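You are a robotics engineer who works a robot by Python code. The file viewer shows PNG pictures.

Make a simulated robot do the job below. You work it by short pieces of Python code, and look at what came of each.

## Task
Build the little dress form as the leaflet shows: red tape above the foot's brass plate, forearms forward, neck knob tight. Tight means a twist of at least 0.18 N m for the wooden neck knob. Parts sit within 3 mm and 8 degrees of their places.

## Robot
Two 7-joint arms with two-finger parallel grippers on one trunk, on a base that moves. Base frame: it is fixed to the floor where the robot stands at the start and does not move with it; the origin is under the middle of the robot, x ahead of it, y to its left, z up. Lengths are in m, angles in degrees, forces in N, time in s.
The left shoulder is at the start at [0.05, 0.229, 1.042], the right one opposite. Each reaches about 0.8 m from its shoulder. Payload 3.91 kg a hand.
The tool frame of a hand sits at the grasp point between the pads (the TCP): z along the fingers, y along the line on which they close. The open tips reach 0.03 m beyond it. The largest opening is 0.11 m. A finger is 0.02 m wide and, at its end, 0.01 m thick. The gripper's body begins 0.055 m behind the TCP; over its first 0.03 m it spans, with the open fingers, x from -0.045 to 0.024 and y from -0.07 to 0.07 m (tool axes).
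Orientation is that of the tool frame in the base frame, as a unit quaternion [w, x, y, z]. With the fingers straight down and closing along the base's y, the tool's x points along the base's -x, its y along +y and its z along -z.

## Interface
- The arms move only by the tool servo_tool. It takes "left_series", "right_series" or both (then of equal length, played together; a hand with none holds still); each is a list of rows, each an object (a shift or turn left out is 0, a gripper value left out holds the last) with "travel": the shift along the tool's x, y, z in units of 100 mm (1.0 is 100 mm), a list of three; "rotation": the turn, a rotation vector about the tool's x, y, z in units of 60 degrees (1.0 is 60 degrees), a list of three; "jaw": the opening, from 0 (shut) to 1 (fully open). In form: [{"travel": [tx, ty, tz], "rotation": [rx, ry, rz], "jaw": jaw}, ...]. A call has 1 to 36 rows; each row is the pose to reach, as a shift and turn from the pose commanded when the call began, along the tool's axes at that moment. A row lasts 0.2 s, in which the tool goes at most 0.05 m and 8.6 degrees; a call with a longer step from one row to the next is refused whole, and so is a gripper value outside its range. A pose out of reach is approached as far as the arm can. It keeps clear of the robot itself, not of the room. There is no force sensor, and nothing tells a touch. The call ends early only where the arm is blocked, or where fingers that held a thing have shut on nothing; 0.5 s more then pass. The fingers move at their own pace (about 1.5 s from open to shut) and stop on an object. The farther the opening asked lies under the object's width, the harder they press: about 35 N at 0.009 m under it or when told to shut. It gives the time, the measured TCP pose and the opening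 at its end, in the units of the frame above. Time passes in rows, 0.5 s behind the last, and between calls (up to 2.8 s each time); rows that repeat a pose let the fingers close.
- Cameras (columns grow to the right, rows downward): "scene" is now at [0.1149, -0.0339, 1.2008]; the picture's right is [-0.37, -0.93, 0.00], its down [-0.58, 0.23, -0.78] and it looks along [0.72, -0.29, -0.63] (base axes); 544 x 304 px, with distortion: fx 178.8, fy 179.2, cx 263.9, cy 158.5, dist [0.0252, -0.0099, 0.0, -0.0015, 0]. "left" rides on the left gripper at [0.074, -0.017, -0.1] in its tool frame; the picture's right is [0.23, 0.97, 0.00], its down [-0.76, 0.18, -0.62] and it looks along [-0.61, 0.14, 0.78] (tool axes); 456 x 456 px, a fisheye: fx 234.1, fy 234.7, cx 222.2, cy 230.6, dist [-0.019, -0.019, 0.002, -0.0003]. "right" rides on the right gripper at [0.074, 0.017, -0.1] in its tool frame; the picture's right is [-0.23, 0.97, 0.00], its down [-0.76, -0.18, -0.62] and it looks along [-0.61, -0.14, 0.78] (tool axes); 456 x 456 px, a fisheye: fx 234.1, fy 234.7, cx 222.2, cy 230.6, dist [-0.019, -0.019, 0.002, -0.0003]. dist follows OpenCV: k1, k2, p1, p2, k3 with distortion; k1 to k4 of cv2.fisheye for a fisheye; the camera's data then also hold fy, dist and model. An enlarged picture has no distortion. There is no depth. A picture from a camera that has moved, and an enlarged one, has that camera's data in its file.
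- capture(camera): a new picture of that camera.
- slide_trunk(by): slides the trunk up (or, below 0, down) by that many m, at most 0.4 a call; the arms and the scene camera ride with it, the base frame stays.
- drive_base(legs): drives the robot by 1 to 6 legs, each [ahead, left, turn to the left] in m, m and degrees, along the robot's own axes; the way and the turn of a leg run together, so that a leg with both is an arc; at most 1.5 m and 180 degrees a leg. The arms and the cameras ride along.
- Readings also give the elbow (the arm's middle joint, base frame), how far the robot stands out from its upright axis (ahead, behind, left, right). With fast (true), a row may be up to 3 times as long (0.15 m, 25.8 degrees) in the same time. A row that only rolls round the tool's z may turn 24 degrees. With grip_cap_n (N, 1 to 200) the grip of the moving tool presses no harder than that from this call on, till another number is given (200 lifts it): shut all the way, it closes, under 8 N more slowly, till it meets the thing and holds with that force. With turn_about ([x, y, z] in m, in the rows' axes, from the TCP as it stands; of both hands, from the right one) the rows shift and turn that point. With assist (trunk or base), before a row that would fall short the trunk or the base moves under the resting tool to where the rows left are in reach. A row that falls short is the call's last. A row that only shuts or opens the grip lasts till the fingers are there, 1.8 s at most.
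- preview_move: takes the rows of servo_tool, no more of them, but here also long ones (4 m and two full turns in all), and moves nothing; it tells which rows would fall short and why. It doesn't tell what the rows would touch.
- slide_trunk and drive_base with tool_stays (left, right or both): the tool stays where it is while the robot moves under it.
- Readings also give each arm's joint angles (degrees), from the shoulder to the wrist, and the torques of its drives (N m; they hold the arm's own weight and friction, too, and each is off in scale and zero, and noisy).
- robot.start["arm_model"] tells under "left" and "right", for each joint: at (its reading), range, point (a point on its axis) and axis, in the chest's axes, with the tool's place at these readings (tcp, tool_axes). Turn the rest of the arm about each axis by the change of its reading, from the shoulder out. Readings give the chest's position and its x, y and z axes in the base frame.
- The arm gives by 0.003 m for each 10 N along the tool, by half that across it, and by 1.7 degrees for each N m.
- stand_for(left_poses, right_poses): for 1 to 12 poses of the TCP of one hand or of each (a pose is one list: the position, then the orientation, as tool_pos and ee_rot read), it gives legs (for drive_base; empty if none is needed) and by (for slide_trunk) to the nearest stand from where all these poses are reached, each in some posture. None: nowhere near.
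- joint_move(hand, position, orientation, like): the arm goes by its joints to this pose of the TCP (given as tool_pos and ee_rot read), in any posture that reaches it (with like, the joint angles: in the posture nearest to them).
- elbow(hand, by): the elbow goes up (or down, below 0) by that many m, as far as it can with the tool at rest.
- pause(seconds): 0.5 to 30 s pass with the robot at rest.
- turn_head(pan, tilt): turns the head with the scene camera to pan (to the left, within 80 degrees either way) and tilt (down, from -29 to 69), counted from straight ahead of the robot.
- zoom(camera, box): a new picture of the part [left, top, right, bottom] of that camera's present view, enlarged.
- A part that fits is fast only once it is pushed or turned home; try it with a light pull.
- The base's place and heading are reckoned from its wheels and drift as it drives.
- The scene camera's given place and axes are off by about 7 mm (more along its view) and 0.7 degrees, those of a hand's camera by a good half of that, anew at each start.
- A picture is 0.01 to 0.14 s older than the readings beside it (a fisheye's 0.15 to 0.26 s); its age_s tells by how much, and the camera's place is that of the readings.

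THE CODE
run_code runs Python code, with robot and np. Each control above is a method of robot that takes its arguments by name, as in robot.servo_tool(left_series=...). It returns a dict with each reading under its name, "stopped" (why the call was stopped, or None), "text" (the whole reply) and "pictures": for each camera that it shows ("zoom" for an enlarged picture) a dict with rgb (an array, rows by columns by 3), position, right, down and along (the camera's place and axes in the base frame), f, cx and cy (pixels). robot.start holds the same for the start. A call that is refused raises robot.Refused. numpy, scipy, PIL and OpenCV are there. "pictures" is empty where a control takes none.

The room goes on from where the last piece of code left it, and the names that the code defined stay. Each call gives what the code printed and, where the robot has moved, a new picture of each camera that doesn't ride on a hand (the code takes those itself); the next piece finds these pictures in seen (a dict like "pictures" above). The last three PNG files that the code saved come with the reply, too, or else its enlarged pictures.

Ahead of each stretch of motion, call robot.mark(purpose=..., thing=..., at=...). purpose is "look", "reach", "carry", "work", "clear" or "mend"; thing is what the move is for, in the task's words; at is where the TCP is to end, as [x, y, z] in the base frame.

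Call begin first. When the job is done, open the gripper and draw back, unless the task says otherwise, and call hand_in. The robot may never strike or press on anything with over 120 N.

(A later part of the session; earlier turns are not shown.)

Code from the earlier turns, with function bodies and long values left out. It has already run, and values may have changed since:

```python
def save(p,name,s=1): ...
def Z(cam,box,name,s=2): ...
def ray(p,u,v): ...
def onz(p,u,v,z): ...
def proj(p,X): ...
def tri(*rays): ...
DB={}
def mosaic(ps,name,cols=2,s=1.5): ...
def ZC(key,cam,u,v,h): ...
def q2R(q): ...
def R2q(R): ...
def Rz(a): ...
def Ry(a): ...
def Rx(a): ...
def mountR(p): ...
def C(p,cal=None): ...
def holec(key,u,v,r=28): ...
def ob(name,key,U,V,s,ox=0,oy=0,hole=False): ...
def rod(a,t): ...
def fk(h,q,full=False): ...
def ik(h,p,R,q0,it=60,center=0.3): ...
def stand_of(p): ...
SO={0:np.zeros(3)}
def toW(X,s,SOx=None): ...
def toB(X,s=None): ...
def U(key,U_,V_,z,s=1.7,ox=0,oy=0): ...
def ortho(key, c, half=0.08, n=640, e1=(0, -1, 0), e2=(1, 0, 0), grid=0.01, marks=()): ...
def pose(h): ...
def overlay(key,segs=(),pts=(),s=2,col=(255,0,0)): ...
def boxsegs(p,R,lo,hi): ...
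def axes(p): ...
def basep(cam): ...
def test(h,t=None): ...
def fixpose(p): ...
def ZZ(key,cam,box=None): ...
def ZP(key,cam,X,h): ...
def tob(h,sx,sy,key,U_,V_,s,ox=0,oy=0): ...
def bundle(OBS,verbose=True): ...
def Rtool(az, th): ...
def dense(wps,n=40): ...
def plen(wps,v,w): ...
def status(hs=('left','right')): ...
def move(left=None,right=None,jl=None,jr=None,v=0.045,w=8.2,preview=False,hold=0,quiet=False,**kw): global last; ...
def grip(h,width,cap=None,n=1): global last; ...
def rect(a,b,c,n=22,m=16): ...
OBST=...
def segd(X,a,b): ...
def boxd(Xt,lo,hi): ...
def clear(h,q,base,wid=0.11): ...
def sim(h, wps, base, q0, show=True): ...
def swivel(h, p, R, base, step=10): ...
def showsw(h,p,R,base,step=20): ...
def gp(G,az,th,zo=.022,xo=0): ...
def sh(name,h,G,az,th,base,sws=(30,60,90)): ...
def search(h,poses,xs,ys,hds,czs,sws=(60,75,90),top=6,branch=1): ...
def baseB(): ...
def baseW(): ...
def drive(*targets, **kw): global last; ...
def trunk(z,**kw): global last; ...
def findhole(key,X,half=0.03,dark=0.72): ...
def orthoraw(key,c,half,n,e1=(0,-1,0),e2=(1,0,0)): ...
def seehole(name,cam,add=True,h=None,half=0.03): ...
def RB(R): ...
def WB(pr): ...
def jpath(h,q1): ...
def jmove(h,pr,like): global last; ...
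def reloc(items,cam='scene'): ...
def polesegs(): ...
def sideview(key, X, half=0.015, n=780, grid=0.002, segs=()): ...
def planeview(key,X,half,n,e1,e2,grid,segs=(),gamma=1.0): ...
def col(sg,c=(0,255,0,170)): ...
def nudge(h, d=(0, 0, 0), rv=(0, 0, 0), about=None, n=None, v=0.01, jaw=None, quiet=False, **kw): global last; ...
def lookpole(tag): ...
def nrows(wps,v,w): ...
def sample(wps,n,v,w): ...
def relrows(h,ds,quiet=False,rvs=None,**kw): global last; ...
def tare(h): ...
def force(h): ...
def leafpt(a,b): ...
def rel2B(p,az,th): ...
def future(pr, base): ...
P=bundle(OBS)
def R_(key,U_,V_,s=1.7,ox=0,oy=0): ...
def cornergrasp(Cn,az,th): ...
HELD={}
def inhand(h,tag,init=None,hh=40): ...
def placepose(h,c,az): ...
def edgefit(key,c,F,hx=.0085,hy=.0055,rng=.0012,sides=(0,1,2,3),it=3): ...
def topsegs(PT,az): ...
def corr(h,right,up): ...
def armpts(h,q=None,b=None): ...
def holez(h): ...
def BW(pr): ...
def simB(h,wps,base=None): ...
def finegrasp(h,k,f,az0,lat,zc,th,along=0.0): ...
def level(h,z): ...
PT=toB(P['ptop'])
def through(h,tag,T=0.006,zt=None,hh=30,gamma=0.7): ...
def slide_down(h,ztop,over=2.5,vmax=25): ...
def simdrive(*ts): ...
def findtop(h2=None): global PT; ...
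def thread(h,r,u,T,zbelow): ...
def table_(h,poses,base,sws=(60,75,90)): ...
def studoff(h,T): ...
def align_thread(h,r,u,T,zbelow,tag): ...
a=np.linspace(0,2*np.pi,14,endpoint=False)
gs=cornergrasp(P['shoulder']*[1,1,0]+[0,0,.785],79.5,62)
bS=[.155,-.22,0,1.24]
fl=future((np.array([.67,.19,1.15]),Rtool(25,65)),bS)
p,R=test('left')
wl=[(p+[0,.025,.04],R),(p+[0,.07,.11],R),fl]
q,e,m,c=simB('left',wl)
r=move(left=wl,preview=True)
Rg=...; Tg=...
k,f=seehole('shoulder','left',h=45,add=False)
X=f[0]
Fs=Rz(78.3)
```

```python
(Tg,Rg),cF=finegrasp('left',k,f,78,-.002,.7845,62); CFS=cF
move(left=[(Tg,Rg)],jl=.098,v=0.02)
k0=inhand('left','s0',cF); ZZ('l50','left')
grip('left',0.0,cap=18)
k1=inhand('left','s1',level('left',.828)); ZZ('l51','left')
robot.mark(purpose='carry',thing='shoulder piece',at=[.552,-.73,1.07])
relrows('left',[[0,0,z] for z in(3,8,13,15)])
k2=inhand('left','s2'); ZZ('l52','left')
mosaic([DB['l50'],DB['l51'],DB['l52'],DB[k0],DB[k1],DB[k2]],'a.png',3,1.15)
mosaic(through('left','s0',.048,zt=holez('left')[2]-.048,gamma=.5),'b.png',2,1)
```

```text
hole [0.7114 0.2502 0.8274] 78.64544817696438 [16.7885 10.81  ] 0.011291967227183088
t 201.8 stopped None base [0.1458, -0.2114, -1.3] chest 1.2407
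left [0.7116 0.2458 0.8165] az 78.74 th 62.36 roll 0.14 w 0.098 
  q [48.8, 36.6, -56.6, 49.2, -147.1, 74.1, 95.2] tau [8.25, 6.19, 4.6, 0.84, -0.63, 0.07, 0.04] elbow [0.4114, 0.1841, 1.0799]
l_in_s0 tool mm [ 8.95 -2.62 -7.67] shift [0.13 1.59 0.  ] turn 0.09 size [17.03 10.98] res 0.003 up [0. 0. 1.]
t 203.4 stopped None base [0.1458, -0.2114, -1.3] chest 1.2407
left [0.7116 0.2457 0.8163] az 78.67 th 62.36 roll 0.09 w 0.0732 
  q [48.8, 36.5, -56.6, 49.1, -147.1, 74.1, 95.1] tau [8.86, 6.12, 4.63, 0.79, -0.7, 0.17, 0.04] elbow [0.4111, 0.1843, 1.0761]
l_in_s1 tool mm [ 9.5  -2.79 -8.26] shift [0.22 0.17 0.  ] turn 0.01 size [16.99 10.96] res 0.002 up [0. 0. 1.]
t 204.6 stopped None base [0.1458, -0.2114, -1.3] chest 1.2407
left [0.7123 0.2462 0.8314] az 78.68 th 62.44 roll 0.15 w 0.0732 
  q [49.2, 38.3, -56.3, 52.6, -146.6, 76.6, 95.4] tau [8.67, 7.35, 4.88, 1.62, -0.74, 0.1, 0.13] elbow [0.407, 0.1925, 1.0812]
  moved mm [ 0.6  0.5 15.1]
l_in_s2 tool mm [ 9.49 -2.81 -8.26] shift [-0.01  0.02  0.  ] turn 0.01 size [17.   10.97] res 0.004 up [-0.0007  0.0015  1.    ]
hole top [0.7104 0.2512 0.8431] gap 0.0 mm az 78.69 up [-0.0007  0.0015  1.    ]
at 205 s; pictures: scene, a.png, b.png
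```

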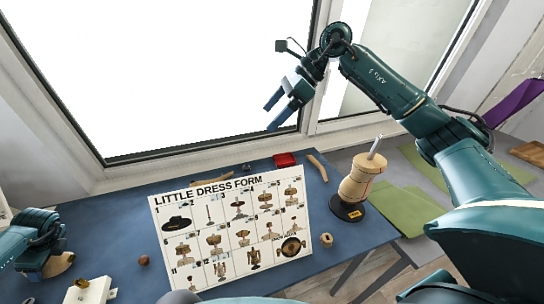

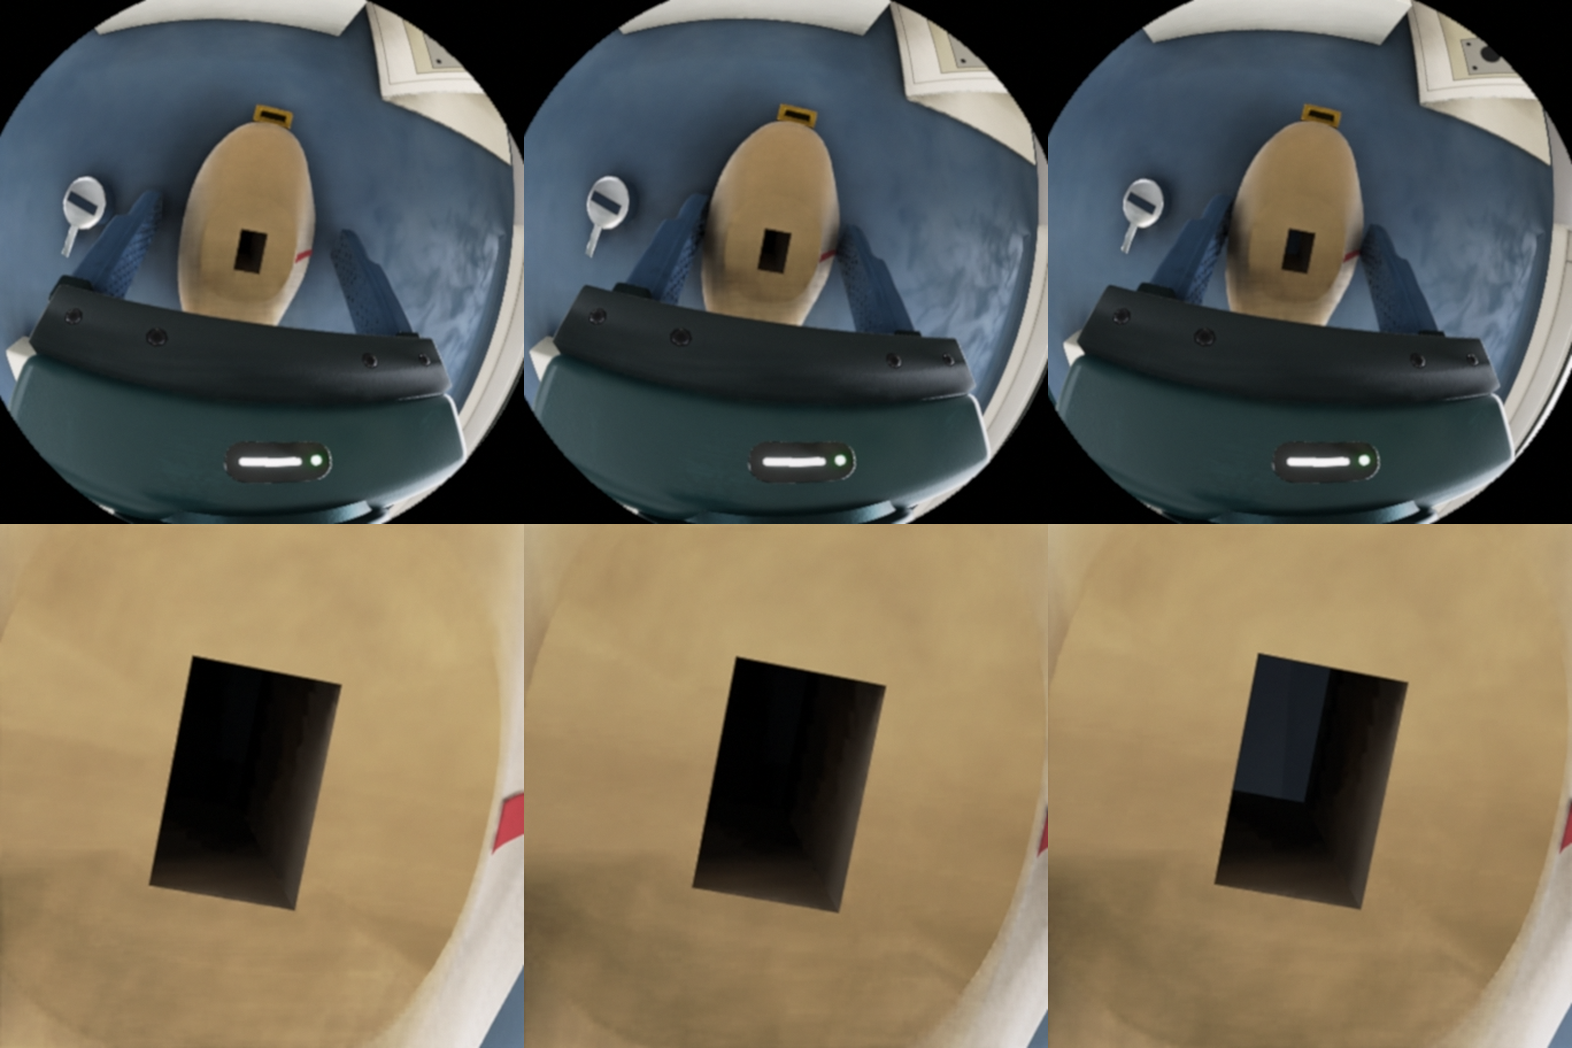

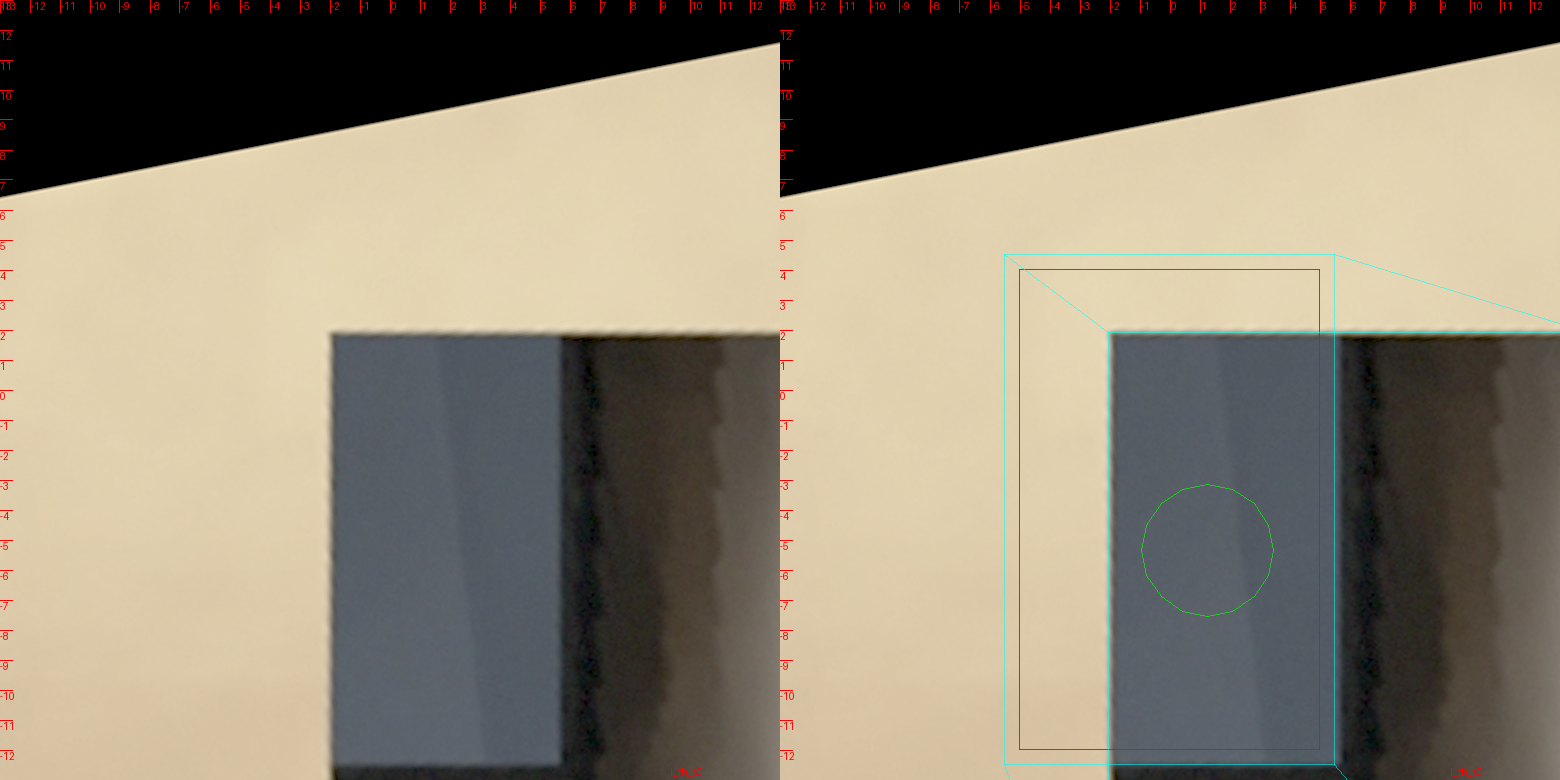

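```python
bC=[.02,-.575,-15,1.24]
fl=future(placepose('left',[.55,-.73,1.21],-92.2),bC); c0=holez('left')
wl=[placepose('left',c0+[0,0,.06],78),placepose('left',c0+[0,-.06,.19],30),placepose('left',c0+[0,-.2,.31],-25),fl]
q,e,m,c=simB('left',wl); print(fl[0],test('right')[0]); r=move(left=wl,preview=True)
if 'every' in r['text'] and c[0]>.03 and move(left=wl,v=0.04,w=7.5):
    old=HELD['left'][0]; inhand('left','s3')
    if np.linalg.norm(old-HELD['left'][0])<.001 and simdrive((.04,-.42,-10),bC)>0.04:
        drive((.04,-.42,-10),bC[:3]); status(); reloc(['neck']); azP=88.0-np.degrees(SO[max(SO)][2])
        inhand('left','s4')
        Fc=toB(P['F1']*.5+P['F3']*.5); ZP('s53b','scene',Fc,14)
        mosaic(findtop('right')+[ortho('s53b',Fc,.04,780,-Rz(azP)[:,0],-Rz(azP)[:,1],grid=.005)],'a.png',2,1)
```

```text
left err 0.0000 margin 23 clear 0.103 ('body', 'table', 0) end 0.181 ('body', 'leaf') q [ 99.  18. -80.  72. -75.  79. -22.] elbow [0.5038 0.0858 1.2914]
[ 0.6974 -0.2321  1.199 ] [ 0.6503 -0.4441  1.2008]
23 rows: every row is in reach
t 209.9 stopped None base [0.1458, -0.2114, -1.3] chest 1.2407
left [ 0.6991 -0.2334  1.1973] az -78.19 th 62.51 roll 0.19 w 0.0732 
  q [85.3, 11.7, -56.3, 70.5, -96.0, 93.3, -20.6] tau [10.54, 1.36, 6.38, 0.93, -0.21, -0.78, 0.12] elbow [0.5129, 0.0574, 1.2262]
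l_in_s3 tool mm [ 9.52 -2.82 -8.25] shift [ 0.03  0.01 -0.  ] turn -0.01 size [16.97 10.97] res 0.008 up [ 0.0022 -0.0021  1.    ]
left (np.float64(0.1183658596098971), 'body', 'pole')
right (np.float64(0.08615166186584161), 'body', 'pole')
[[-0.097 -0.213 -9.75 ]
 [ 0.014 -0.156 -5.   ]] None -> [  0.022   -0.5713 -15.3501   1.2403]
t 214.1 stopped None base [0.0088, -0.5624, -16.4] chest 1.2403
left [ 0.5361 -0.725   1.1971] az -92.91 th 62.38 roll 0.09 w 0.0731 
  q [85.2, 11.9, -56.3, 70.9, -96.1, 93.3, -20.5] tau [10.31, 1.15, 6.57, 1.16, -0.15, -0.72, 0.03] elbow [0.4286, -0.3961, 1.2227]
right [ 0.4334 -0.9173  1.2012] az 55.97 th 50.15 roll -0.01 w 0.1067 
  q [75.5, 54.2, -49.3, 93.9, -74.5, 85.9, -32.1] tau [8.53, 1.08, 4.22, 0.73, 0.22, -0.69, -0.01] elbow [0.1087, -1.0816, 1.2007]
s_neck_66 [ 0.455  -0.5658  0.8053] d [0.0016 0.0029] az 160.7 [10.8 16.8]
stand [ 0.0006 -0.0117  0.0183] [  0.0205  -0.5743 -15.3501   1.2403]
l_in_s4 tool mm [ 9.5  -2.83 -8.25] shift [-0.02  0.01 -0.  ] turn -0.02 size [16.97 10.95] res 0.011 up [-0.     -0.0004  1.    ]
at 214 s; pictures: scene, a.png
```

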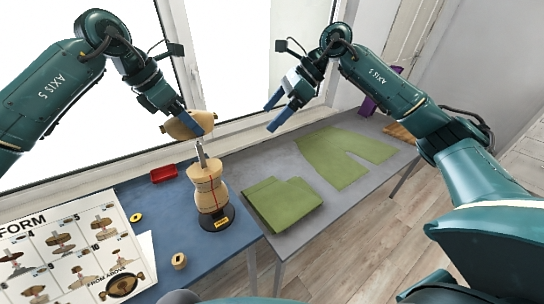

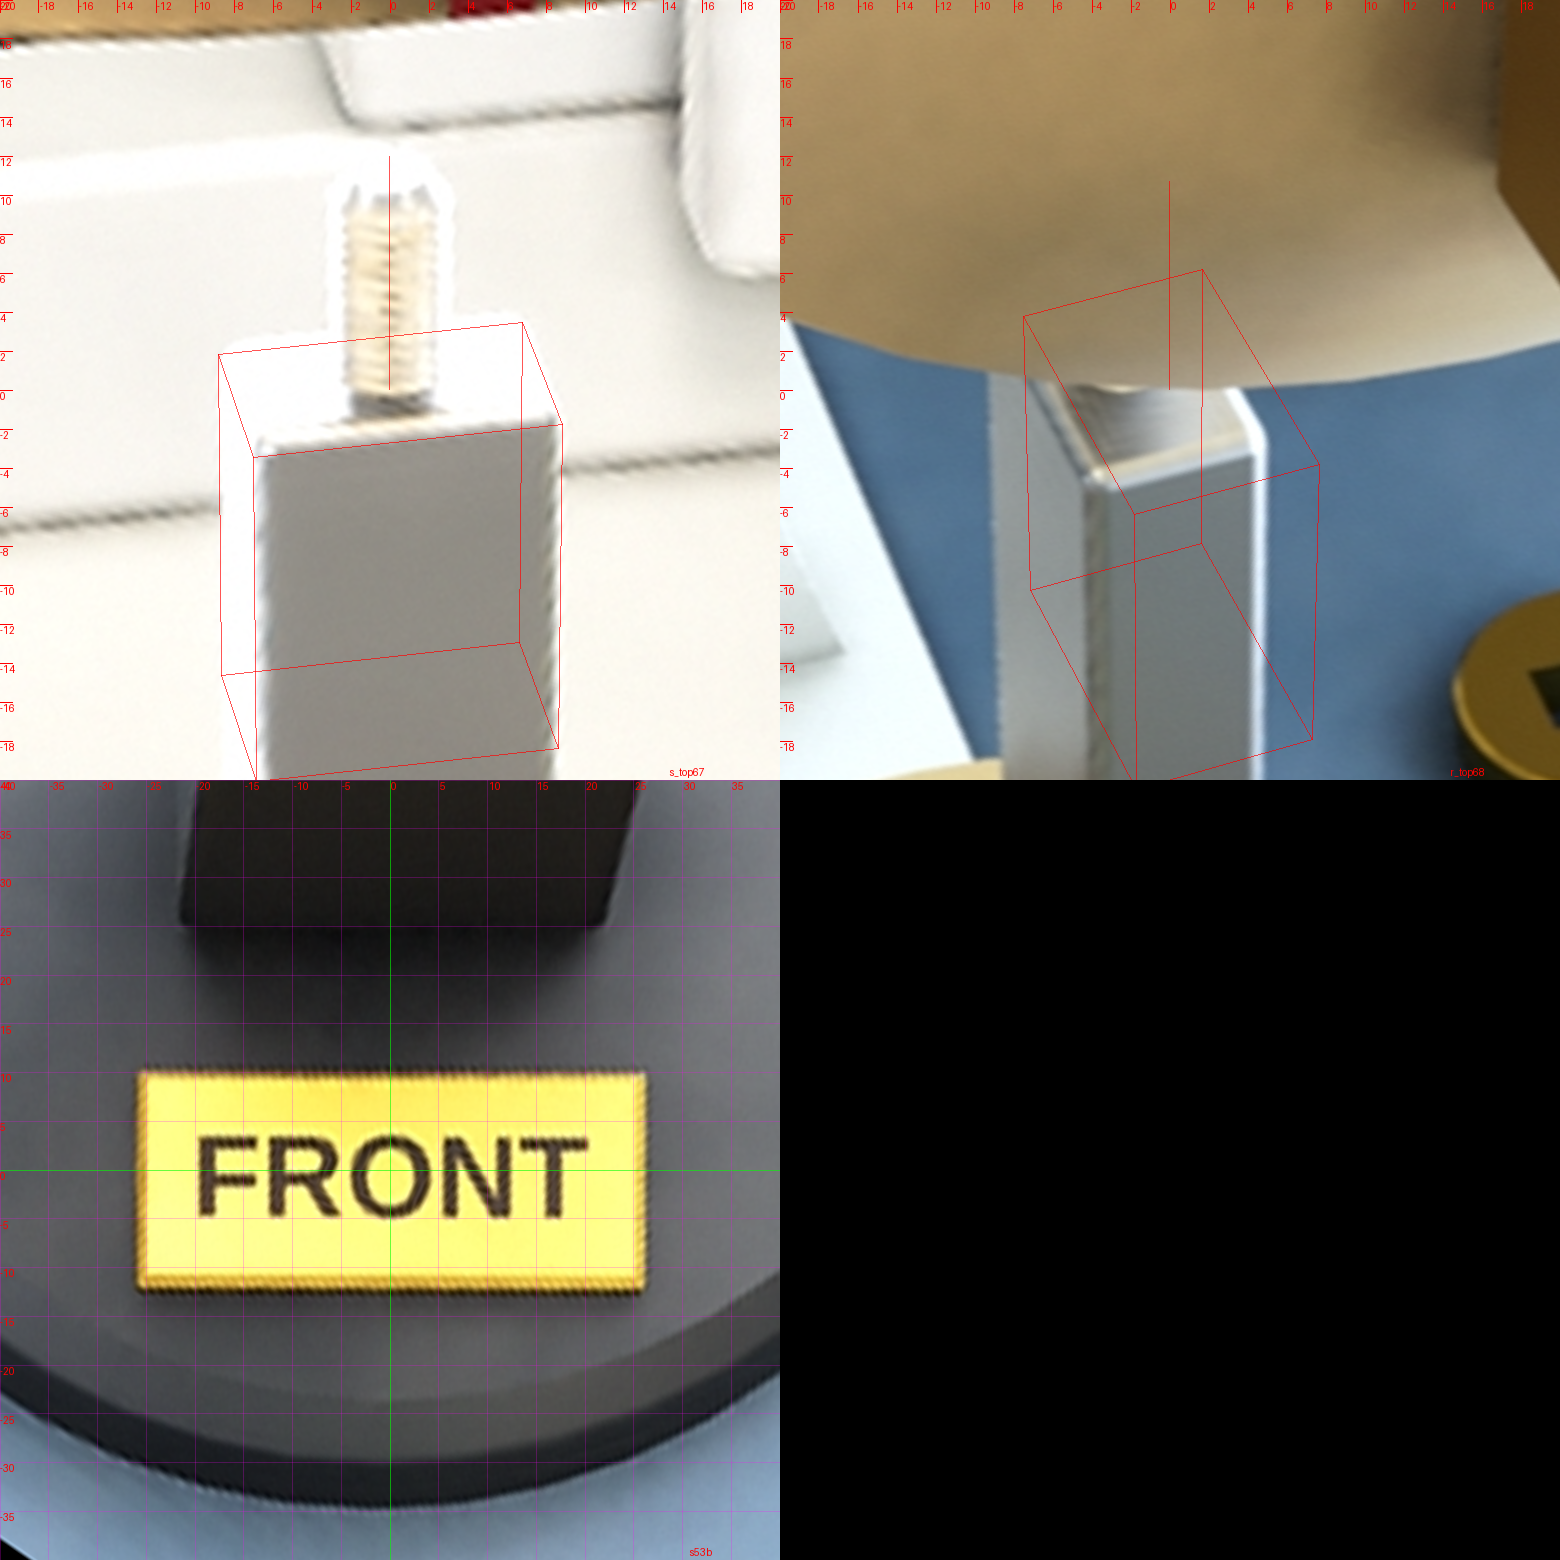

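```python
T=.048; azL=azP-180; PT2=PT+[-.001,0,0]
move(left=[placepose('left',PT2+[0,0,T+.03],azL),placepose('left',PT2+[0,0,T+.017],azL)],v=0.015)
r,u,s=studoff('left',T); ims=through('left','s1',T)
if s>1.8:
    ok,im2=align_thread('left',r-.1,u,T,1.0336,'s2'); ims+=im2
mosaic(ims,'b.png',2,1); mosaic([ZP('r54','right',toB([.552,-.736,1.05]),70),ZP('s54','scene',toB([.552,-.736,1.04]),32)],'a.png',2,1.5)
```

```text
t 215.2 stopped None base [0.0088, -0.5627, -16.4] chest 1.2396
left [ 0.5334 -0.7317  1.1676] az -92.95 th 62.52 roll 0.16 w 0.0731 
  q [82.1, 12.4, -57.7, 72.8, -97.5, 90.6, -20.3] tau [10.1, 1.02, 6.52, 1.04, -0.18, -0.78, 0.07] elbow [0.4277, -0.3938, 1.2101]
stud score 3.20 right 0.05 up -1.55 r 2.00 gap 16.6
hole top [ 0.536  -0.7364  1.1793] gap 16.6 mm az -92.97 up [ 0.001  -0.0029  1.    ]
stud score 4.19 right -0.10 up -0.40 r 2.05 gap 2.0
hole top [ 0.5365 -0.7343  1.1647] gap 2.0 mm az -93.00 up [ 0.0008 -0.0025  1.    ]
  pushes with [ 0.7 -1.6 -1.2]
went down 14.5
travel 68.5603380885651 lateral to socket axis [1.3691 0.4873]
t 219.1 stopped None base [0.0088, -0.5627, -16.4] chest 1.2416
left [ 0.5335 -0.7291  1.0702] az -92.81 th 62.27 roll -0.04 w 0.0731 
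  q [72.4, 15.1, -62.0, 75.9, -102.2, 81.7, -22.8] tau [8.15, 1.21, 5.22, 0.68, -0.33, -0.22, -0.01] elbow [0.421, -0.378, 1.1596]
  moved mm [ -0.1   0.2 -68.3]
  pushes with [-0.2 -0.1 -4.7]
hole top [ 0.5361 -0.7338  1.0819]
at 219 s; pictures: scene, b.png, a.png
```

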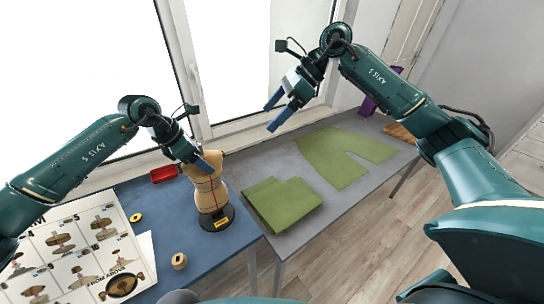

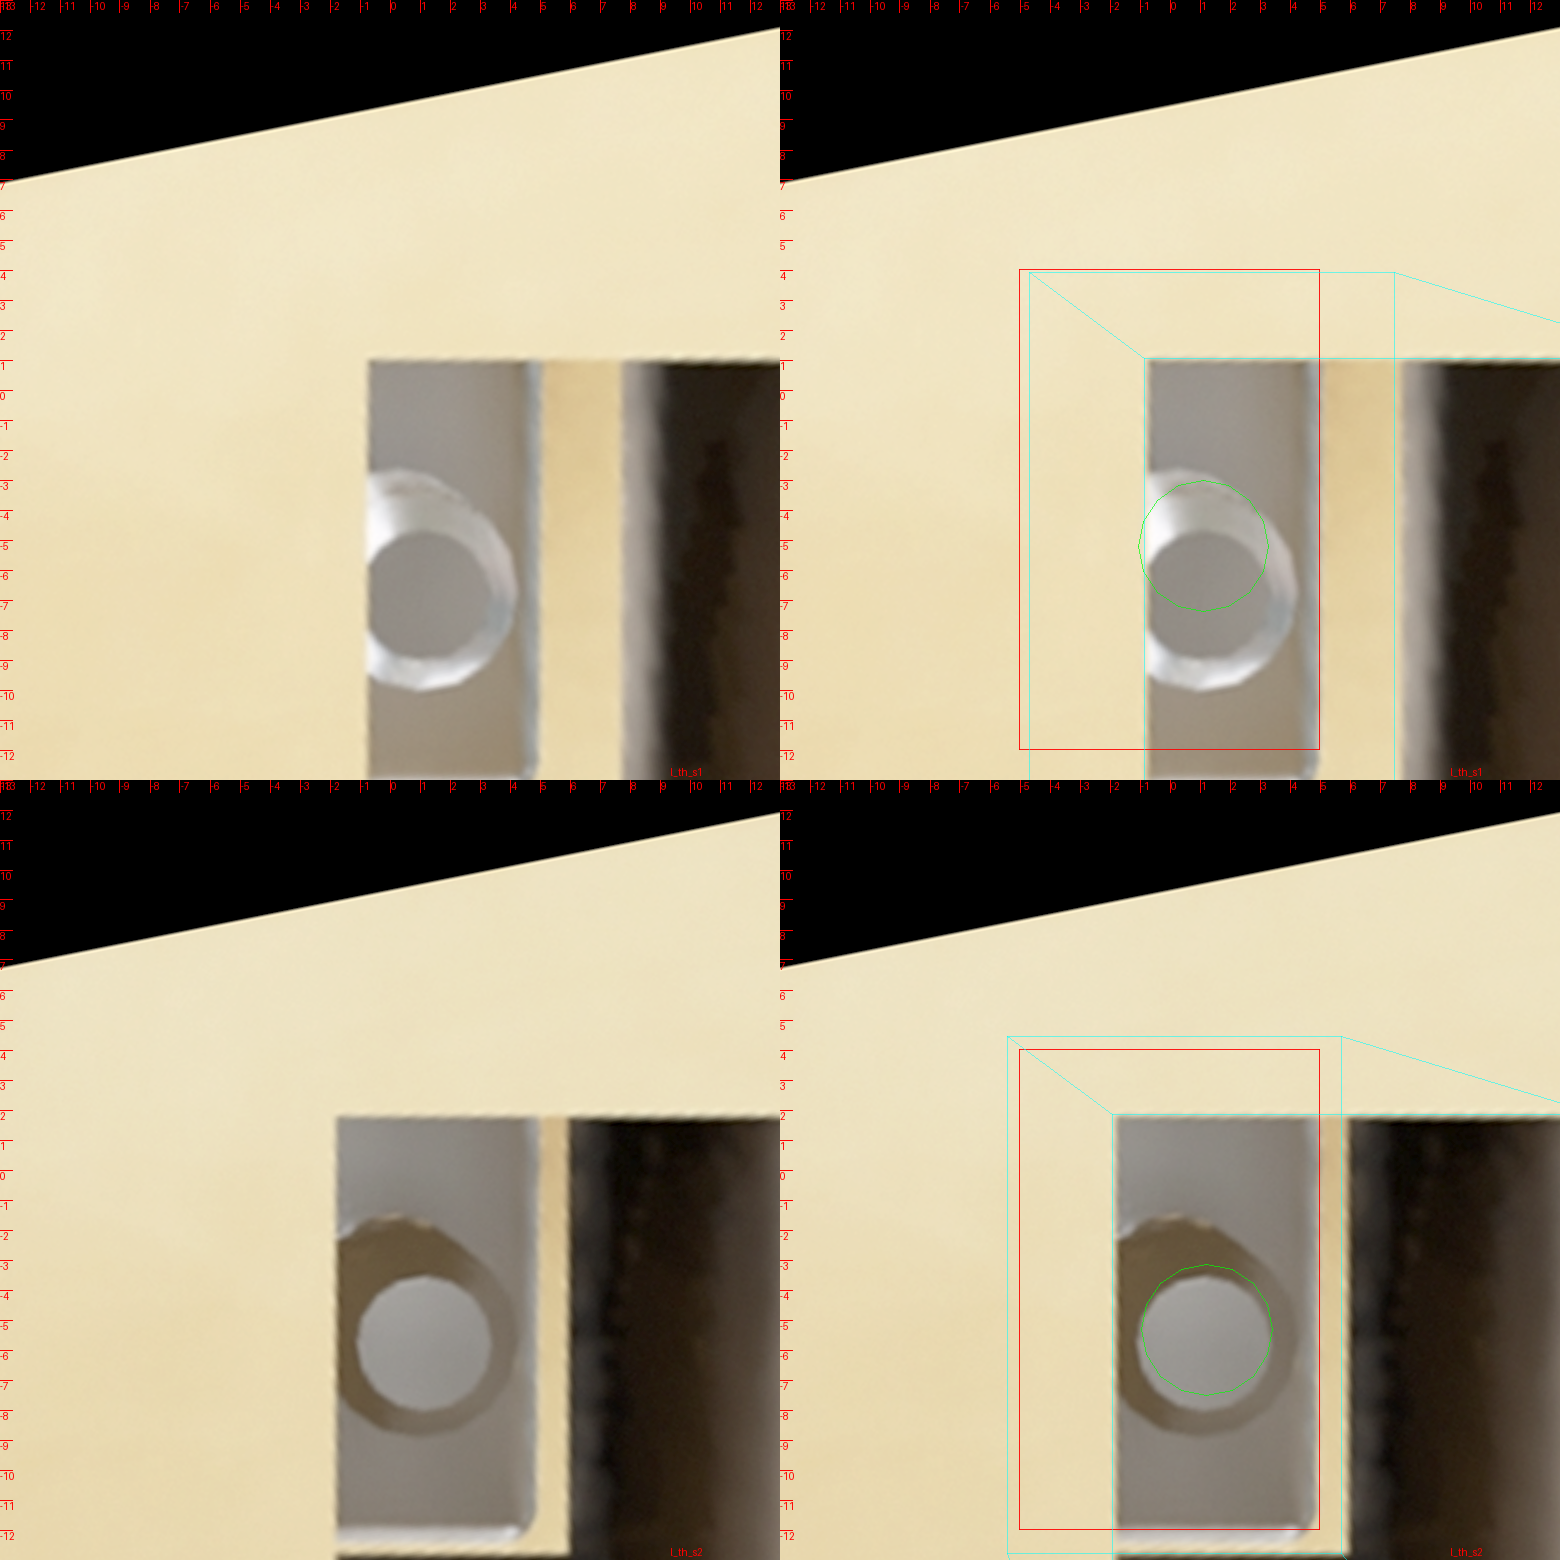

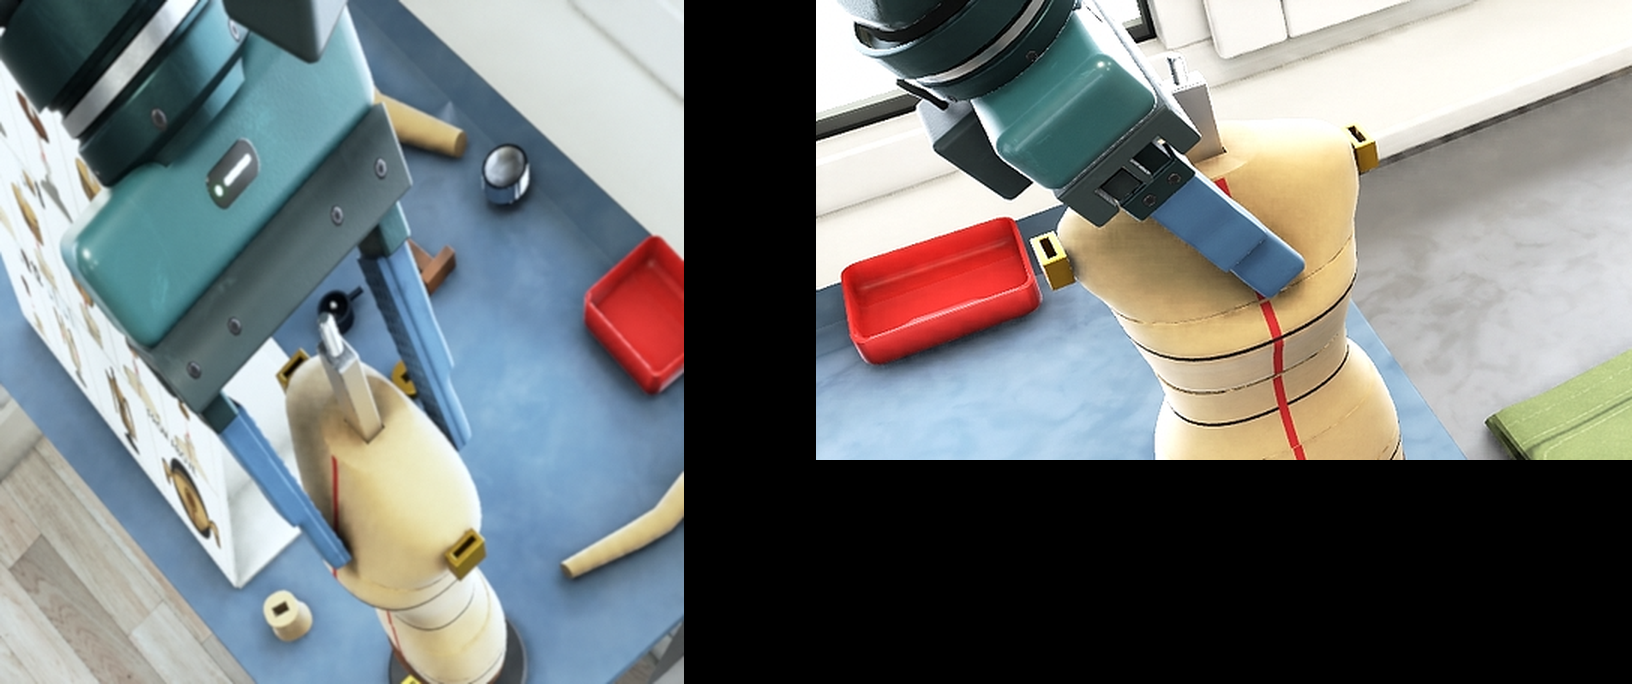

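```python
import inspect
status()
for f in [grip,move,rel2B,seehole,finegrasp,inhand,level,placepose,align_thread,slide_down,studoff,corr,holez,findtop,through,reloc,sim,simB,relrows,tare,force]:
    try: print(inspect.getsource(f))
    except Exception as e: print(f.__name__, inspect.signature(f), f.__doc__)
```

```text
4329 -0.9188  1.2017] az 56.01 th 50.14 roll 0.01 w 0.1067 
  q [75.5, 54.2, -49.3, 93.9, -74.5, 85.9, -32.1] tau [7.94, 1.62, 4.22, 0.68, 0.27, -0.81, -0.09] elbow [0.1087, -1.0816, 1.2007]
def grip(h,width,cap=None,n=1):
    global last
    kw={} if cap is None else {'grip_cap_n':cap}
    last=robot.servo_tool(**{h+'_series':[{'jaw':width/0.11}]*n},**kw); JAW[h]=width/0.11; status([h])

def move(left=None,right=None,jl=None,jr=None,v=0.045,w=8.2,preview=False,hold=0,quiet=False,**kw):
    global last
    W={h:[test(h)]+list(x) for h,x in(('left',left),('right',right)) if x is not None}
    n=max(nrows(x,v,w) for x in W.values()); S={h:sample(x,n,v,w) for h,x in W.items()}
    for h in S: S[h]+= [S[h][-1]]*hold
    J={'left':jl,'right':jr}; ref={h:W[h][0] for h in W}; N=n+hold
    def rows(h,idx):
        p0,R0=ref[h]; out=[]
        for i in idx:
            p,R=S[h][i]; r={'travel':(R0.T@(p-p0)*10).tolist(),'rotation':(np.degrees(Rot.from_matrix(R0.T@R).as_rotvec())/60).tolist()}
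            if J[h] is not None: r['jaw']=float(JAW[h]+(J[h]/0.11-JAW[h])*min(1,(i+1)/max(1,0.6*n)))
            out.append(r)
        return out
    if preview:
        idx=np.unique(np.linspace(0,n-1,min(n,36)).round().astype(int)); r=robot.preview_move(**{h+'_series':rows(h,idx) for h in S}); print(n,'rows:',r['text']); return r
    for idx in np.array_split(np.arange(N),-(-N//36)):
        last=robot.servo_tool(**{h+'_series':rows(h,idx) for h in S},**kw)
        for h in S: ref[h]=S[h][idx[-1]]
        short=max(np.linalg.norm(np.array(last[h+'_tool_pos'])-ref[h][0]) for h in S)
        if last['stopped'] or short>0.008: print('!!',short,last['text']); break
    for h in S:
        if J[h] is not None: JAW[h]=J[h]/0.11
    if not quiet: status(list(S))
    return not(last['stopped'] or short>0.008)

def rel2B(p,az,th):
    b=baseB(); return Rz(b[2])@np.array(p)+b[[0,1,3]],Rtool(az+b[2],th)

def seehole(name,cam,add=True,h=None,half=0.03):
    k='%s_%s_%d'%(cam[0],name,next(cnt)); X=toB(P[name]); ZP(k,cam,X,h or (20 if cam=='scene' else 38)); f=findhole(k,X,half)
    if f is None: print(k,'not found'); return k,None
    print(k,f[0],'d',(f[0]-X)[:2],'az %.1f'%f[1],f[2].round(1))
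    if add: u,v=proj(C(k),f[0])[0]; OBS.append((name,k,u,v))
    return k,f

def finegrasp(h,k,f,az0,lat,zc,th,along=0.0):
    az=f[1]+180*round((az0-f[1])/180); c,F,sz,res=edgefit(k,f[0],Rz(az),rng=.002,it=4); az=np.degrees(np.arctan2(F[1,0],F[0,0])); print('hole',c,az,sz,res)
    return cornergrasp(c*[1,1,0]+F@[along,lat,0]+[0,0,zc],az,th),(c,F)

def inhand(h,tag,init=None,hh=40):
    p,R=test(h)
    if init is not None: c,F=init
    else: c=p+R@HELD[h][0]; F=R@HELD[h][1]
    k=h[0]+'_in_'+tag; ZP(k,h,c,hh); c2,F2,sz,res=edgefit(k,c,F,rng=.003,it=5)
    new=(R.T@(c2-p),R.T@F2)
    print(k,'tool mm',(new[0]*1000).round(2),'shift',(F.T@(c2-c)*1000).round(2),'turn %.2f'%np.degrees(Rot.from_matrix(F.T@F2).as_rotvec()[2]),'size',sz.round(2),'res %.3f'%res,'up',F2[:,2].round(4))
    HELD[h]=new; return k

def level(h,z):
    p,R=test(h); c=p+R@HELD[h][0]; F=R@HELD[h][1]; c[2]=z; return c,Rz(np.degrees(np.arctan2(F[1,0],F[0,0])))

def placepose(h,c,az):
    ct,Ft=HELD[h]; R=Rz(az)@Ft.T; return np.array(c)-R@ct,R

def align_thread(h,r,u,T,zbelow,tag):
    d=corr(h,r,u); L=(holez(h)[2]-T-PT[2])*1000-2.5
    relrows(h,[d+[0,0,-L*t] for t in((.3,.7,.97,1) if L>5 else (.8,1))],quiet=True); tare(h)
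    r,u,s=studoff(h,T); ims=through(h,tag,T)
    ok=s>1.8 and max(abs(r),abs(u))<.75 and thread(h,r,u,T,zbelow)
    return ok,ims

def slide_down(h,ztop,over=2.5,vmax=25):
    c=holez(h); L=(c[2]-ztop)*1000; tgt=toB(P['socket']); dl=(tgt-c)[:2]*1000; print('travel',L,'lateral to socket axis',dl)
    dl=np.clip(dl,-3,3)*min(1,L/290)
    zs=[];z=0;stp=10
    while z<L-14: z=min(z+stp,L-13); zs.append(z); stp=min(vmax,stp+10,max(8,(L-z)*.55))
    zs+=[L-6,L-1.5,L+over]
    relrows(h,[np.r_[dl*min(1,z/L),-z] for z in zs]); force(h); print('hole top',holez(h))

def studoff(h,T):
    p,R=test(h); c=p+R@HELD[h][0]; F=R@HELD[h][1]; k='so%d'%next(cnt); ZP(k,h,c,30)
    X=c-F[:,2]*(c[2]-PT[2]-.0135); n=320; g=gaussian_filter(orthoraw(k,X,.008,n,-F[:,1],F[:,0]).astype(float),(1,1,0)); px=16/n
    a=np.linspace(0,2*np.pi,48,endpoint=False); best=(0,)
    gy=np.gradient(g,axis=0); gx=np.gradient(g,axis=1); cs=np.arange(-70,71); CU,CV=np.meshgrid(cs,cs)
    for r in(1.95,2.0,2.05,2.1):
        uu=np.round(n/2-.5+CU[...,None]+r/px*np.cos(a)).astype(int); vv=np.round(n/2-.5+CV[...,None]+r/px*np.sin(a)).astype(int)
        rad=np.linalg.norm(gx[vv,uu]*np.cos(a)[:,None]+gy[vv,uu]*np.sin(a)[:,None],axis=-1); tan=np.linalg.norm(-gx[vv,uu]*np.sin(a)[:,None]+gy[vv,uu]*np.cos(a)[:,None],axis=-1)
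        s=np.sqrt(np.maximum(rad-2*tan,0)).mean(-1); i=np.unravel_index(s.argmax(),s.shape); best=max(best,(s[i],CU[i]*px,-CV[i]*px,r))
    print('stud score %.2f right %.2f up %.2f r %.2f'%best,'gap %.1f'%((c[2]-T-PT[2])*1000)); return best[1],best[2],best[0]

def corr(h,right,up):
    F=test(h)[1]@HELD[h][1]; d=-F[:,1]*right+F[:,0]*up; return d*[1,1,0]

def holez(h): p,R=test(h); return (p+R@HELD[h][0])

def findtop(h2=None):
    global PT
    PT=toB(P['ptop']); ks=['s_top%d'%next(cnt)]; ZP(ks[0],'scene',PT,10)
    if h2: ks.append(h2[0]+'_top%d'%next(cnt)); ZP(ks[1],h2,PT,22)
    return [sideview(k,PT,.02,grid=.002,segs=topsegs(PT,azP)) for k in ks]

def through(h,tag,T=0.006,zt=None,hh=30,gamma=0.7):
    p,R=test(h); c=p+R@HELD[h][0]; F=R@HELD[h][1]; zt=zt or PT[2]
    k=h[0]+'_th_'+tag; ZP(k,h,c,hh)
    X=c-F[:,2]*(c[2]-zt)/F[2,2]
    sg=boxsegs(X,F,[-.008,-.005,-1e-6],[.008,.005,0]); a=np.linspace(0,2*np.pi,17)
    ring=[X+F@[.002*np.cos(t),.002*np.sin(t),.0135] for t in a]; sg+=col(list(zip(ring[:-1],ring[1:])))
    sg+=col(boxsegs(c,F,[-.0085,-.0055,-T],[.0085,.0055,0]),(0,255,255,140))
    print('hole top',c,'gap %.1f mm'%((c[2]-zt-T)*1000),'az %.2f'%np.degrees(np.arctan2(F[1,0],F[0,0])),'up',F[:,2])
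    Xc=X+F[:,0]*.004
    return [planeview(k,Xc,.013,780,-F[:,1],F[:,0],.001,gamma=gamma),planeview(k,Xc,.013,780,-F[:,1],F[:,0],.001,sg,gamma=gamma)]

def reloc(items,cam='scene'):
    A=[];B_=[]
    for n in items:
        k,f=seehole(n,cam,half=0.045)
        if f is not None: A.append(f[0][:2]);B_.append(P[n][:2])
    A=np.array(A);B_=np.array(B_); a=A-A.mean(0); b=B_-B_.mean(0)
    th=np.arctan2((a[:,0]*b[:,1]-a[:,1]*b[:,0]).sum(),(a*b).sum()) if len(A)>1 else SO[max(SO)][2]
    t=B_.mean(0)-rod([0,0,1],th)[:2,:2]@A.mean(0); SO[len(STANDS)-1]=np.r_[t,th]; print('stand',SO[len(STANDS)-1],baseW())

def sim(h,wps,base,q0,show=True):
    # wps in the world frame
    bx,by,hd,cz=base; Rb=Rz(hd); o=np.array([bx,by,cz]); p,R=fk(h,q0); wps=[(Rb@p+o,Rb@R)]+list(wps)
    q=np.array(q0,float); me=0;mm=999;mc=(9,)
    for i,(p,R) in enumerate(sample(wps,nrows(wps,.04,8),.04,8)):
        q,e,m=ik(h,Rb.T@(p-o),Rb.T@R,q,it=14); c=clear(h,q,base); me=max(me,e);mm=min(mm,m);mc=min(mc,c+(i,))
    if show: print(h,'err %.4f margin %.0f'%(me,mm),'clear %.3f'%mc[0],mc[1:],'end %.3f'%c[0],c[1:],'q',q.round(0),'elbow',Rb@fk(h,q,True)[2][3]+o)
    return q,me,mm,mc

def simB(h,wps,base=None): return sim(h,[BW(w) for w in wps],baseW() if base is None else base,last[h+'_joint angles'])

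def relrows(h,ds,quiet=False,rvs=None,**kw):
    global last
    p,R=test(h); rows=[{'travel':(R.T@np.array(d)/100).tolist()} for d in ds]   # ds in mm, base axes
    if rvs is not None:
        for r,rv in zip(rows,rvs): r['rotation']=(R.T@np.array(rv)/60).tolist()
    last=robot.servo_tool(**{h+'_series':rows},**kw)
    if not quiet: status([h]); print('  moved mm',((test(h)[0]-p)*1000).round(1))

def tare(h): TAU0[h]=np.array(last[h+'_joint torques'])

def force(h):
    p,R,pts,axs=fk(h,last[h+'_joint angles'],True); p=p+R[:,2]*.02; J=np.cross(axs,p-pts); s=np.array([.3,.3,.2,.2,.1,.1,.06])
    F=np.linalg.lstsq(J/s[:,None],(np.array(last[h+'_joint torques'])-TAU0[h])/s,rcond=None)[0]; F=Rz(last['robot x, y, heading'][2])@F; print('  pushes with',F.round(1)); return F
at 219 s; pictures: none, as the robot has not moved
```

```python
ZZ('s54','scene'); k,f=seehole('neck','scene',add=False)
mosaic([C('s54')],'a.png',1,2.0)
mosaic([sideview(k,toB(P['neck'])-[0,0,.01],.035,grid=.005)],'b.png',1,1)
N=toB(P['neck']); azN=f[1]-180 if f[1]>90 else f[1]; print(N,azN)
gN=cornergrasp(N*[1,1,0]+[0,0,.7803+.004],azN,62); print(gN[0])
pL,RL=test('left'); pR,RR=test('right')
parkL=rel2B([.37,.26,0],-40,55); print(parkL[0])
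wl=[(pL+[0,.025,.04],RL),(pL+[0,.07,.11],RL),parkL]
hovN=(gN[0]+[0,0,.05],gN[1])
wr=[(np.array([.39,-.80,1.13]),Rtool(30,55)),(np.array([.40,-.64,.98]),Rtool(-5,60)),hovN]
simB('left',wl); q,_,_,_=simB('right',wr); simB('right',wr+[gN])
r=move(right=wr+[gN],preview=True)
```

```text
s_neck_71 [ 0.4548 -0.5659  0.8053] d [-0.0002 -0.0001] az 160.3 [10.8 16.8]
[ 0.455  -0.5658  0.8053] -19.728689521274816
[ 0.45   -0.5641  0.8155]
[ 0.4374 -0.4201  1.2416]
left err 0.0000 margin 15 clear 0.028 ('body', 'pole', 0) end 0.263 ('body', 'leaf') q [ 96.  81. -61. 129. -73.  82.  12.] elbow [ 0.2701 -0.0928  1.2583]
right err 0.0000 margin 12 clear 0.046 ('body', 'leaf', 14) end 0.046 ('body', 'leaf') q [  70.  -11. -109.   77. -135.   77.  105.] elbow [ 0.2989 -0.8115  1.1338]
right err 0.0000 margin 10 clear 0.020 ('body', 'leaf', 16) end 0.020 ('body', 'leaf') q [  64.  -13. -112.   69. -139.   72.  104.] elbow [ 0.2867 -0.7984  1.1059]
15 rows: every row is in reach
at 219 s; pictures: scene, a.png, b.png
```

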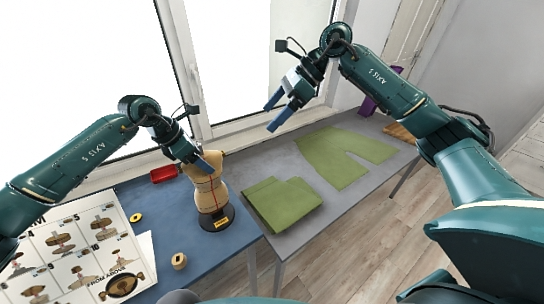

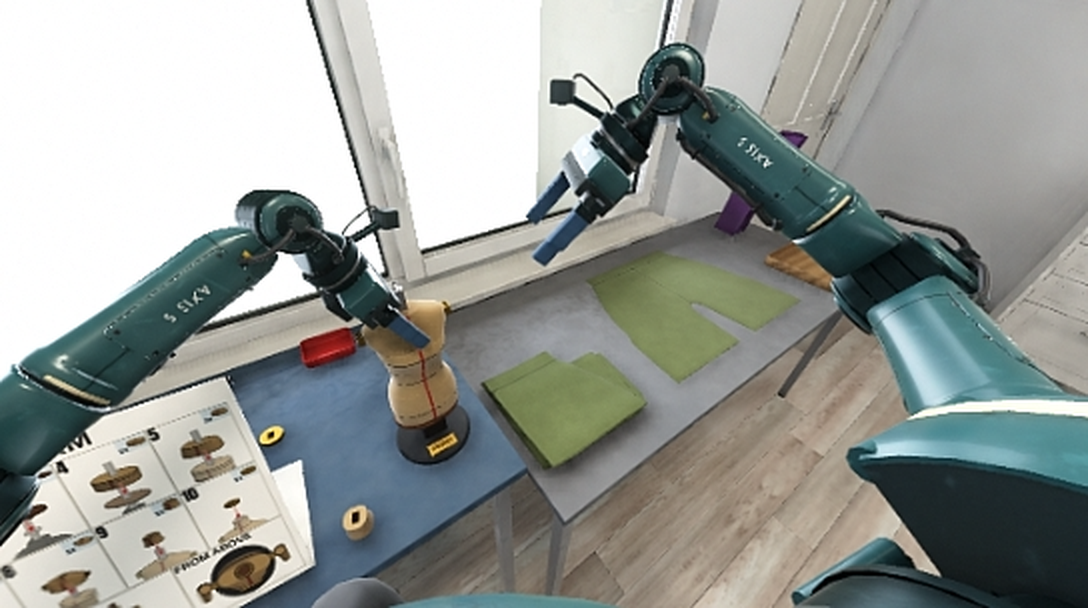

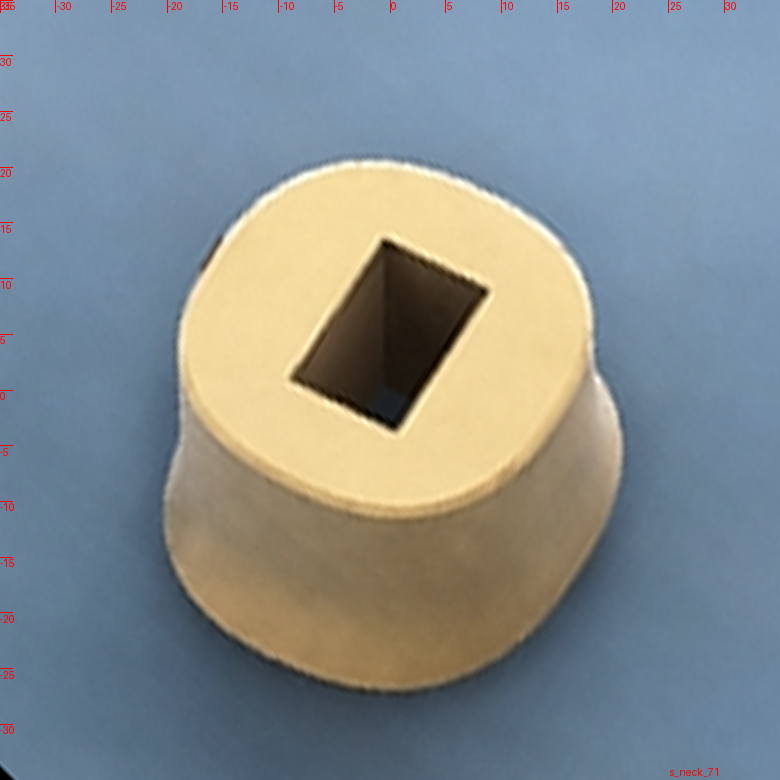

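```python
parkL=rel2B([.40,.27,0],-25,60)
wl=[(pL+[0,.025,.04],RL),(pL+[0,.07,.11],RL),parkL]
q,e,m,c=simB('left',wl)
if m>8 and e<.001:
    robot.mark(purpose='clear',thing='shoulders',at=parkL[0].tolist())
    grip('left',0.10)
    robot.mark(purpose='reach',thing='neck',at=hovN[0].tolist())
    ok=move(left=wl,right=wr,jr=0.062)
    k,f=seehole('neck','right',add=False,h=45)
    ZZ('r55','right')
    gN,cF=finegrasp('right',k,f,azN,0,.7803+.004,62)
    mosaic([C('r55')],'a.png',1,1.5)
    mosaic([ortho(k,cF[0],.03,700,-cF[1][:,1],cF[1][:,0],.005),sideview(k,cF[0]-[0,0,.01],.03,700,grid=.005)],'b.png',2,1)
```

```text
left err 0.0000 margin 20 clear 0.028 ('body', 'pole', 0) end 0.263 ('body', 'leaf') q [103.  74. -69. 124. -81.  89.  28.] elbow [ 0.3009 -0.1122  1.2722]
t 219.8 stopped None base [0.0088, -0.5627, -16.4] chest 1.2391
left [ 0.534  -0.7299  1.0661] az -92.82 th 62.25 roll -0.00 w 0.1 
  q [72.0, 15.2, -62.2, 76.1, -102.5, 81.3, -22.8] tau [10.04, 0.62, 6.66, 1.59, -0.19, -0.53, 0.08] elbow [0.4177, -0.3792, 1.1535]
t 223.0 stopped None base [0.0088, -0.5627, -16.4] chest 1.2391
left [ 0.4707 -0.4188  1.2437] az -41.78 th 60.11 roll -0.25 w 0.1 
  q [77.6, 66.5, -38.2, 123.2, -86.9, 100.4, 28.3] tau [5.51, 2.51, 5.63, -3.64, -0.53, -0.45, -0.01] elbow [0.3294, -0.1265, 1.2234]
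right [ 0.4493 -0.5616  0.8651] az -19.54 th 61.97 roll 0.22 w 0.0613 
  q [59.8, -8.3, -96.8, 76.9, -147.0, 84.1, 96.0] tau [7.59, -4.27, 3.61, 2.65, -0.43, -0.09, -0.11] elbow [0.2612, -0.8104, 1.0854]
r_neck_72 [ 0.4543 -0.5655  0.8053] d [-0.0007  0.0003] az 158.7 [10.9 16.4]
hole [ 0.454  -0.5655  0.8053] -20.04047908055632 [16.8444 10.8501] 0.012812766204483962
at 223 s; pictures: scene, a.png, b.png
```

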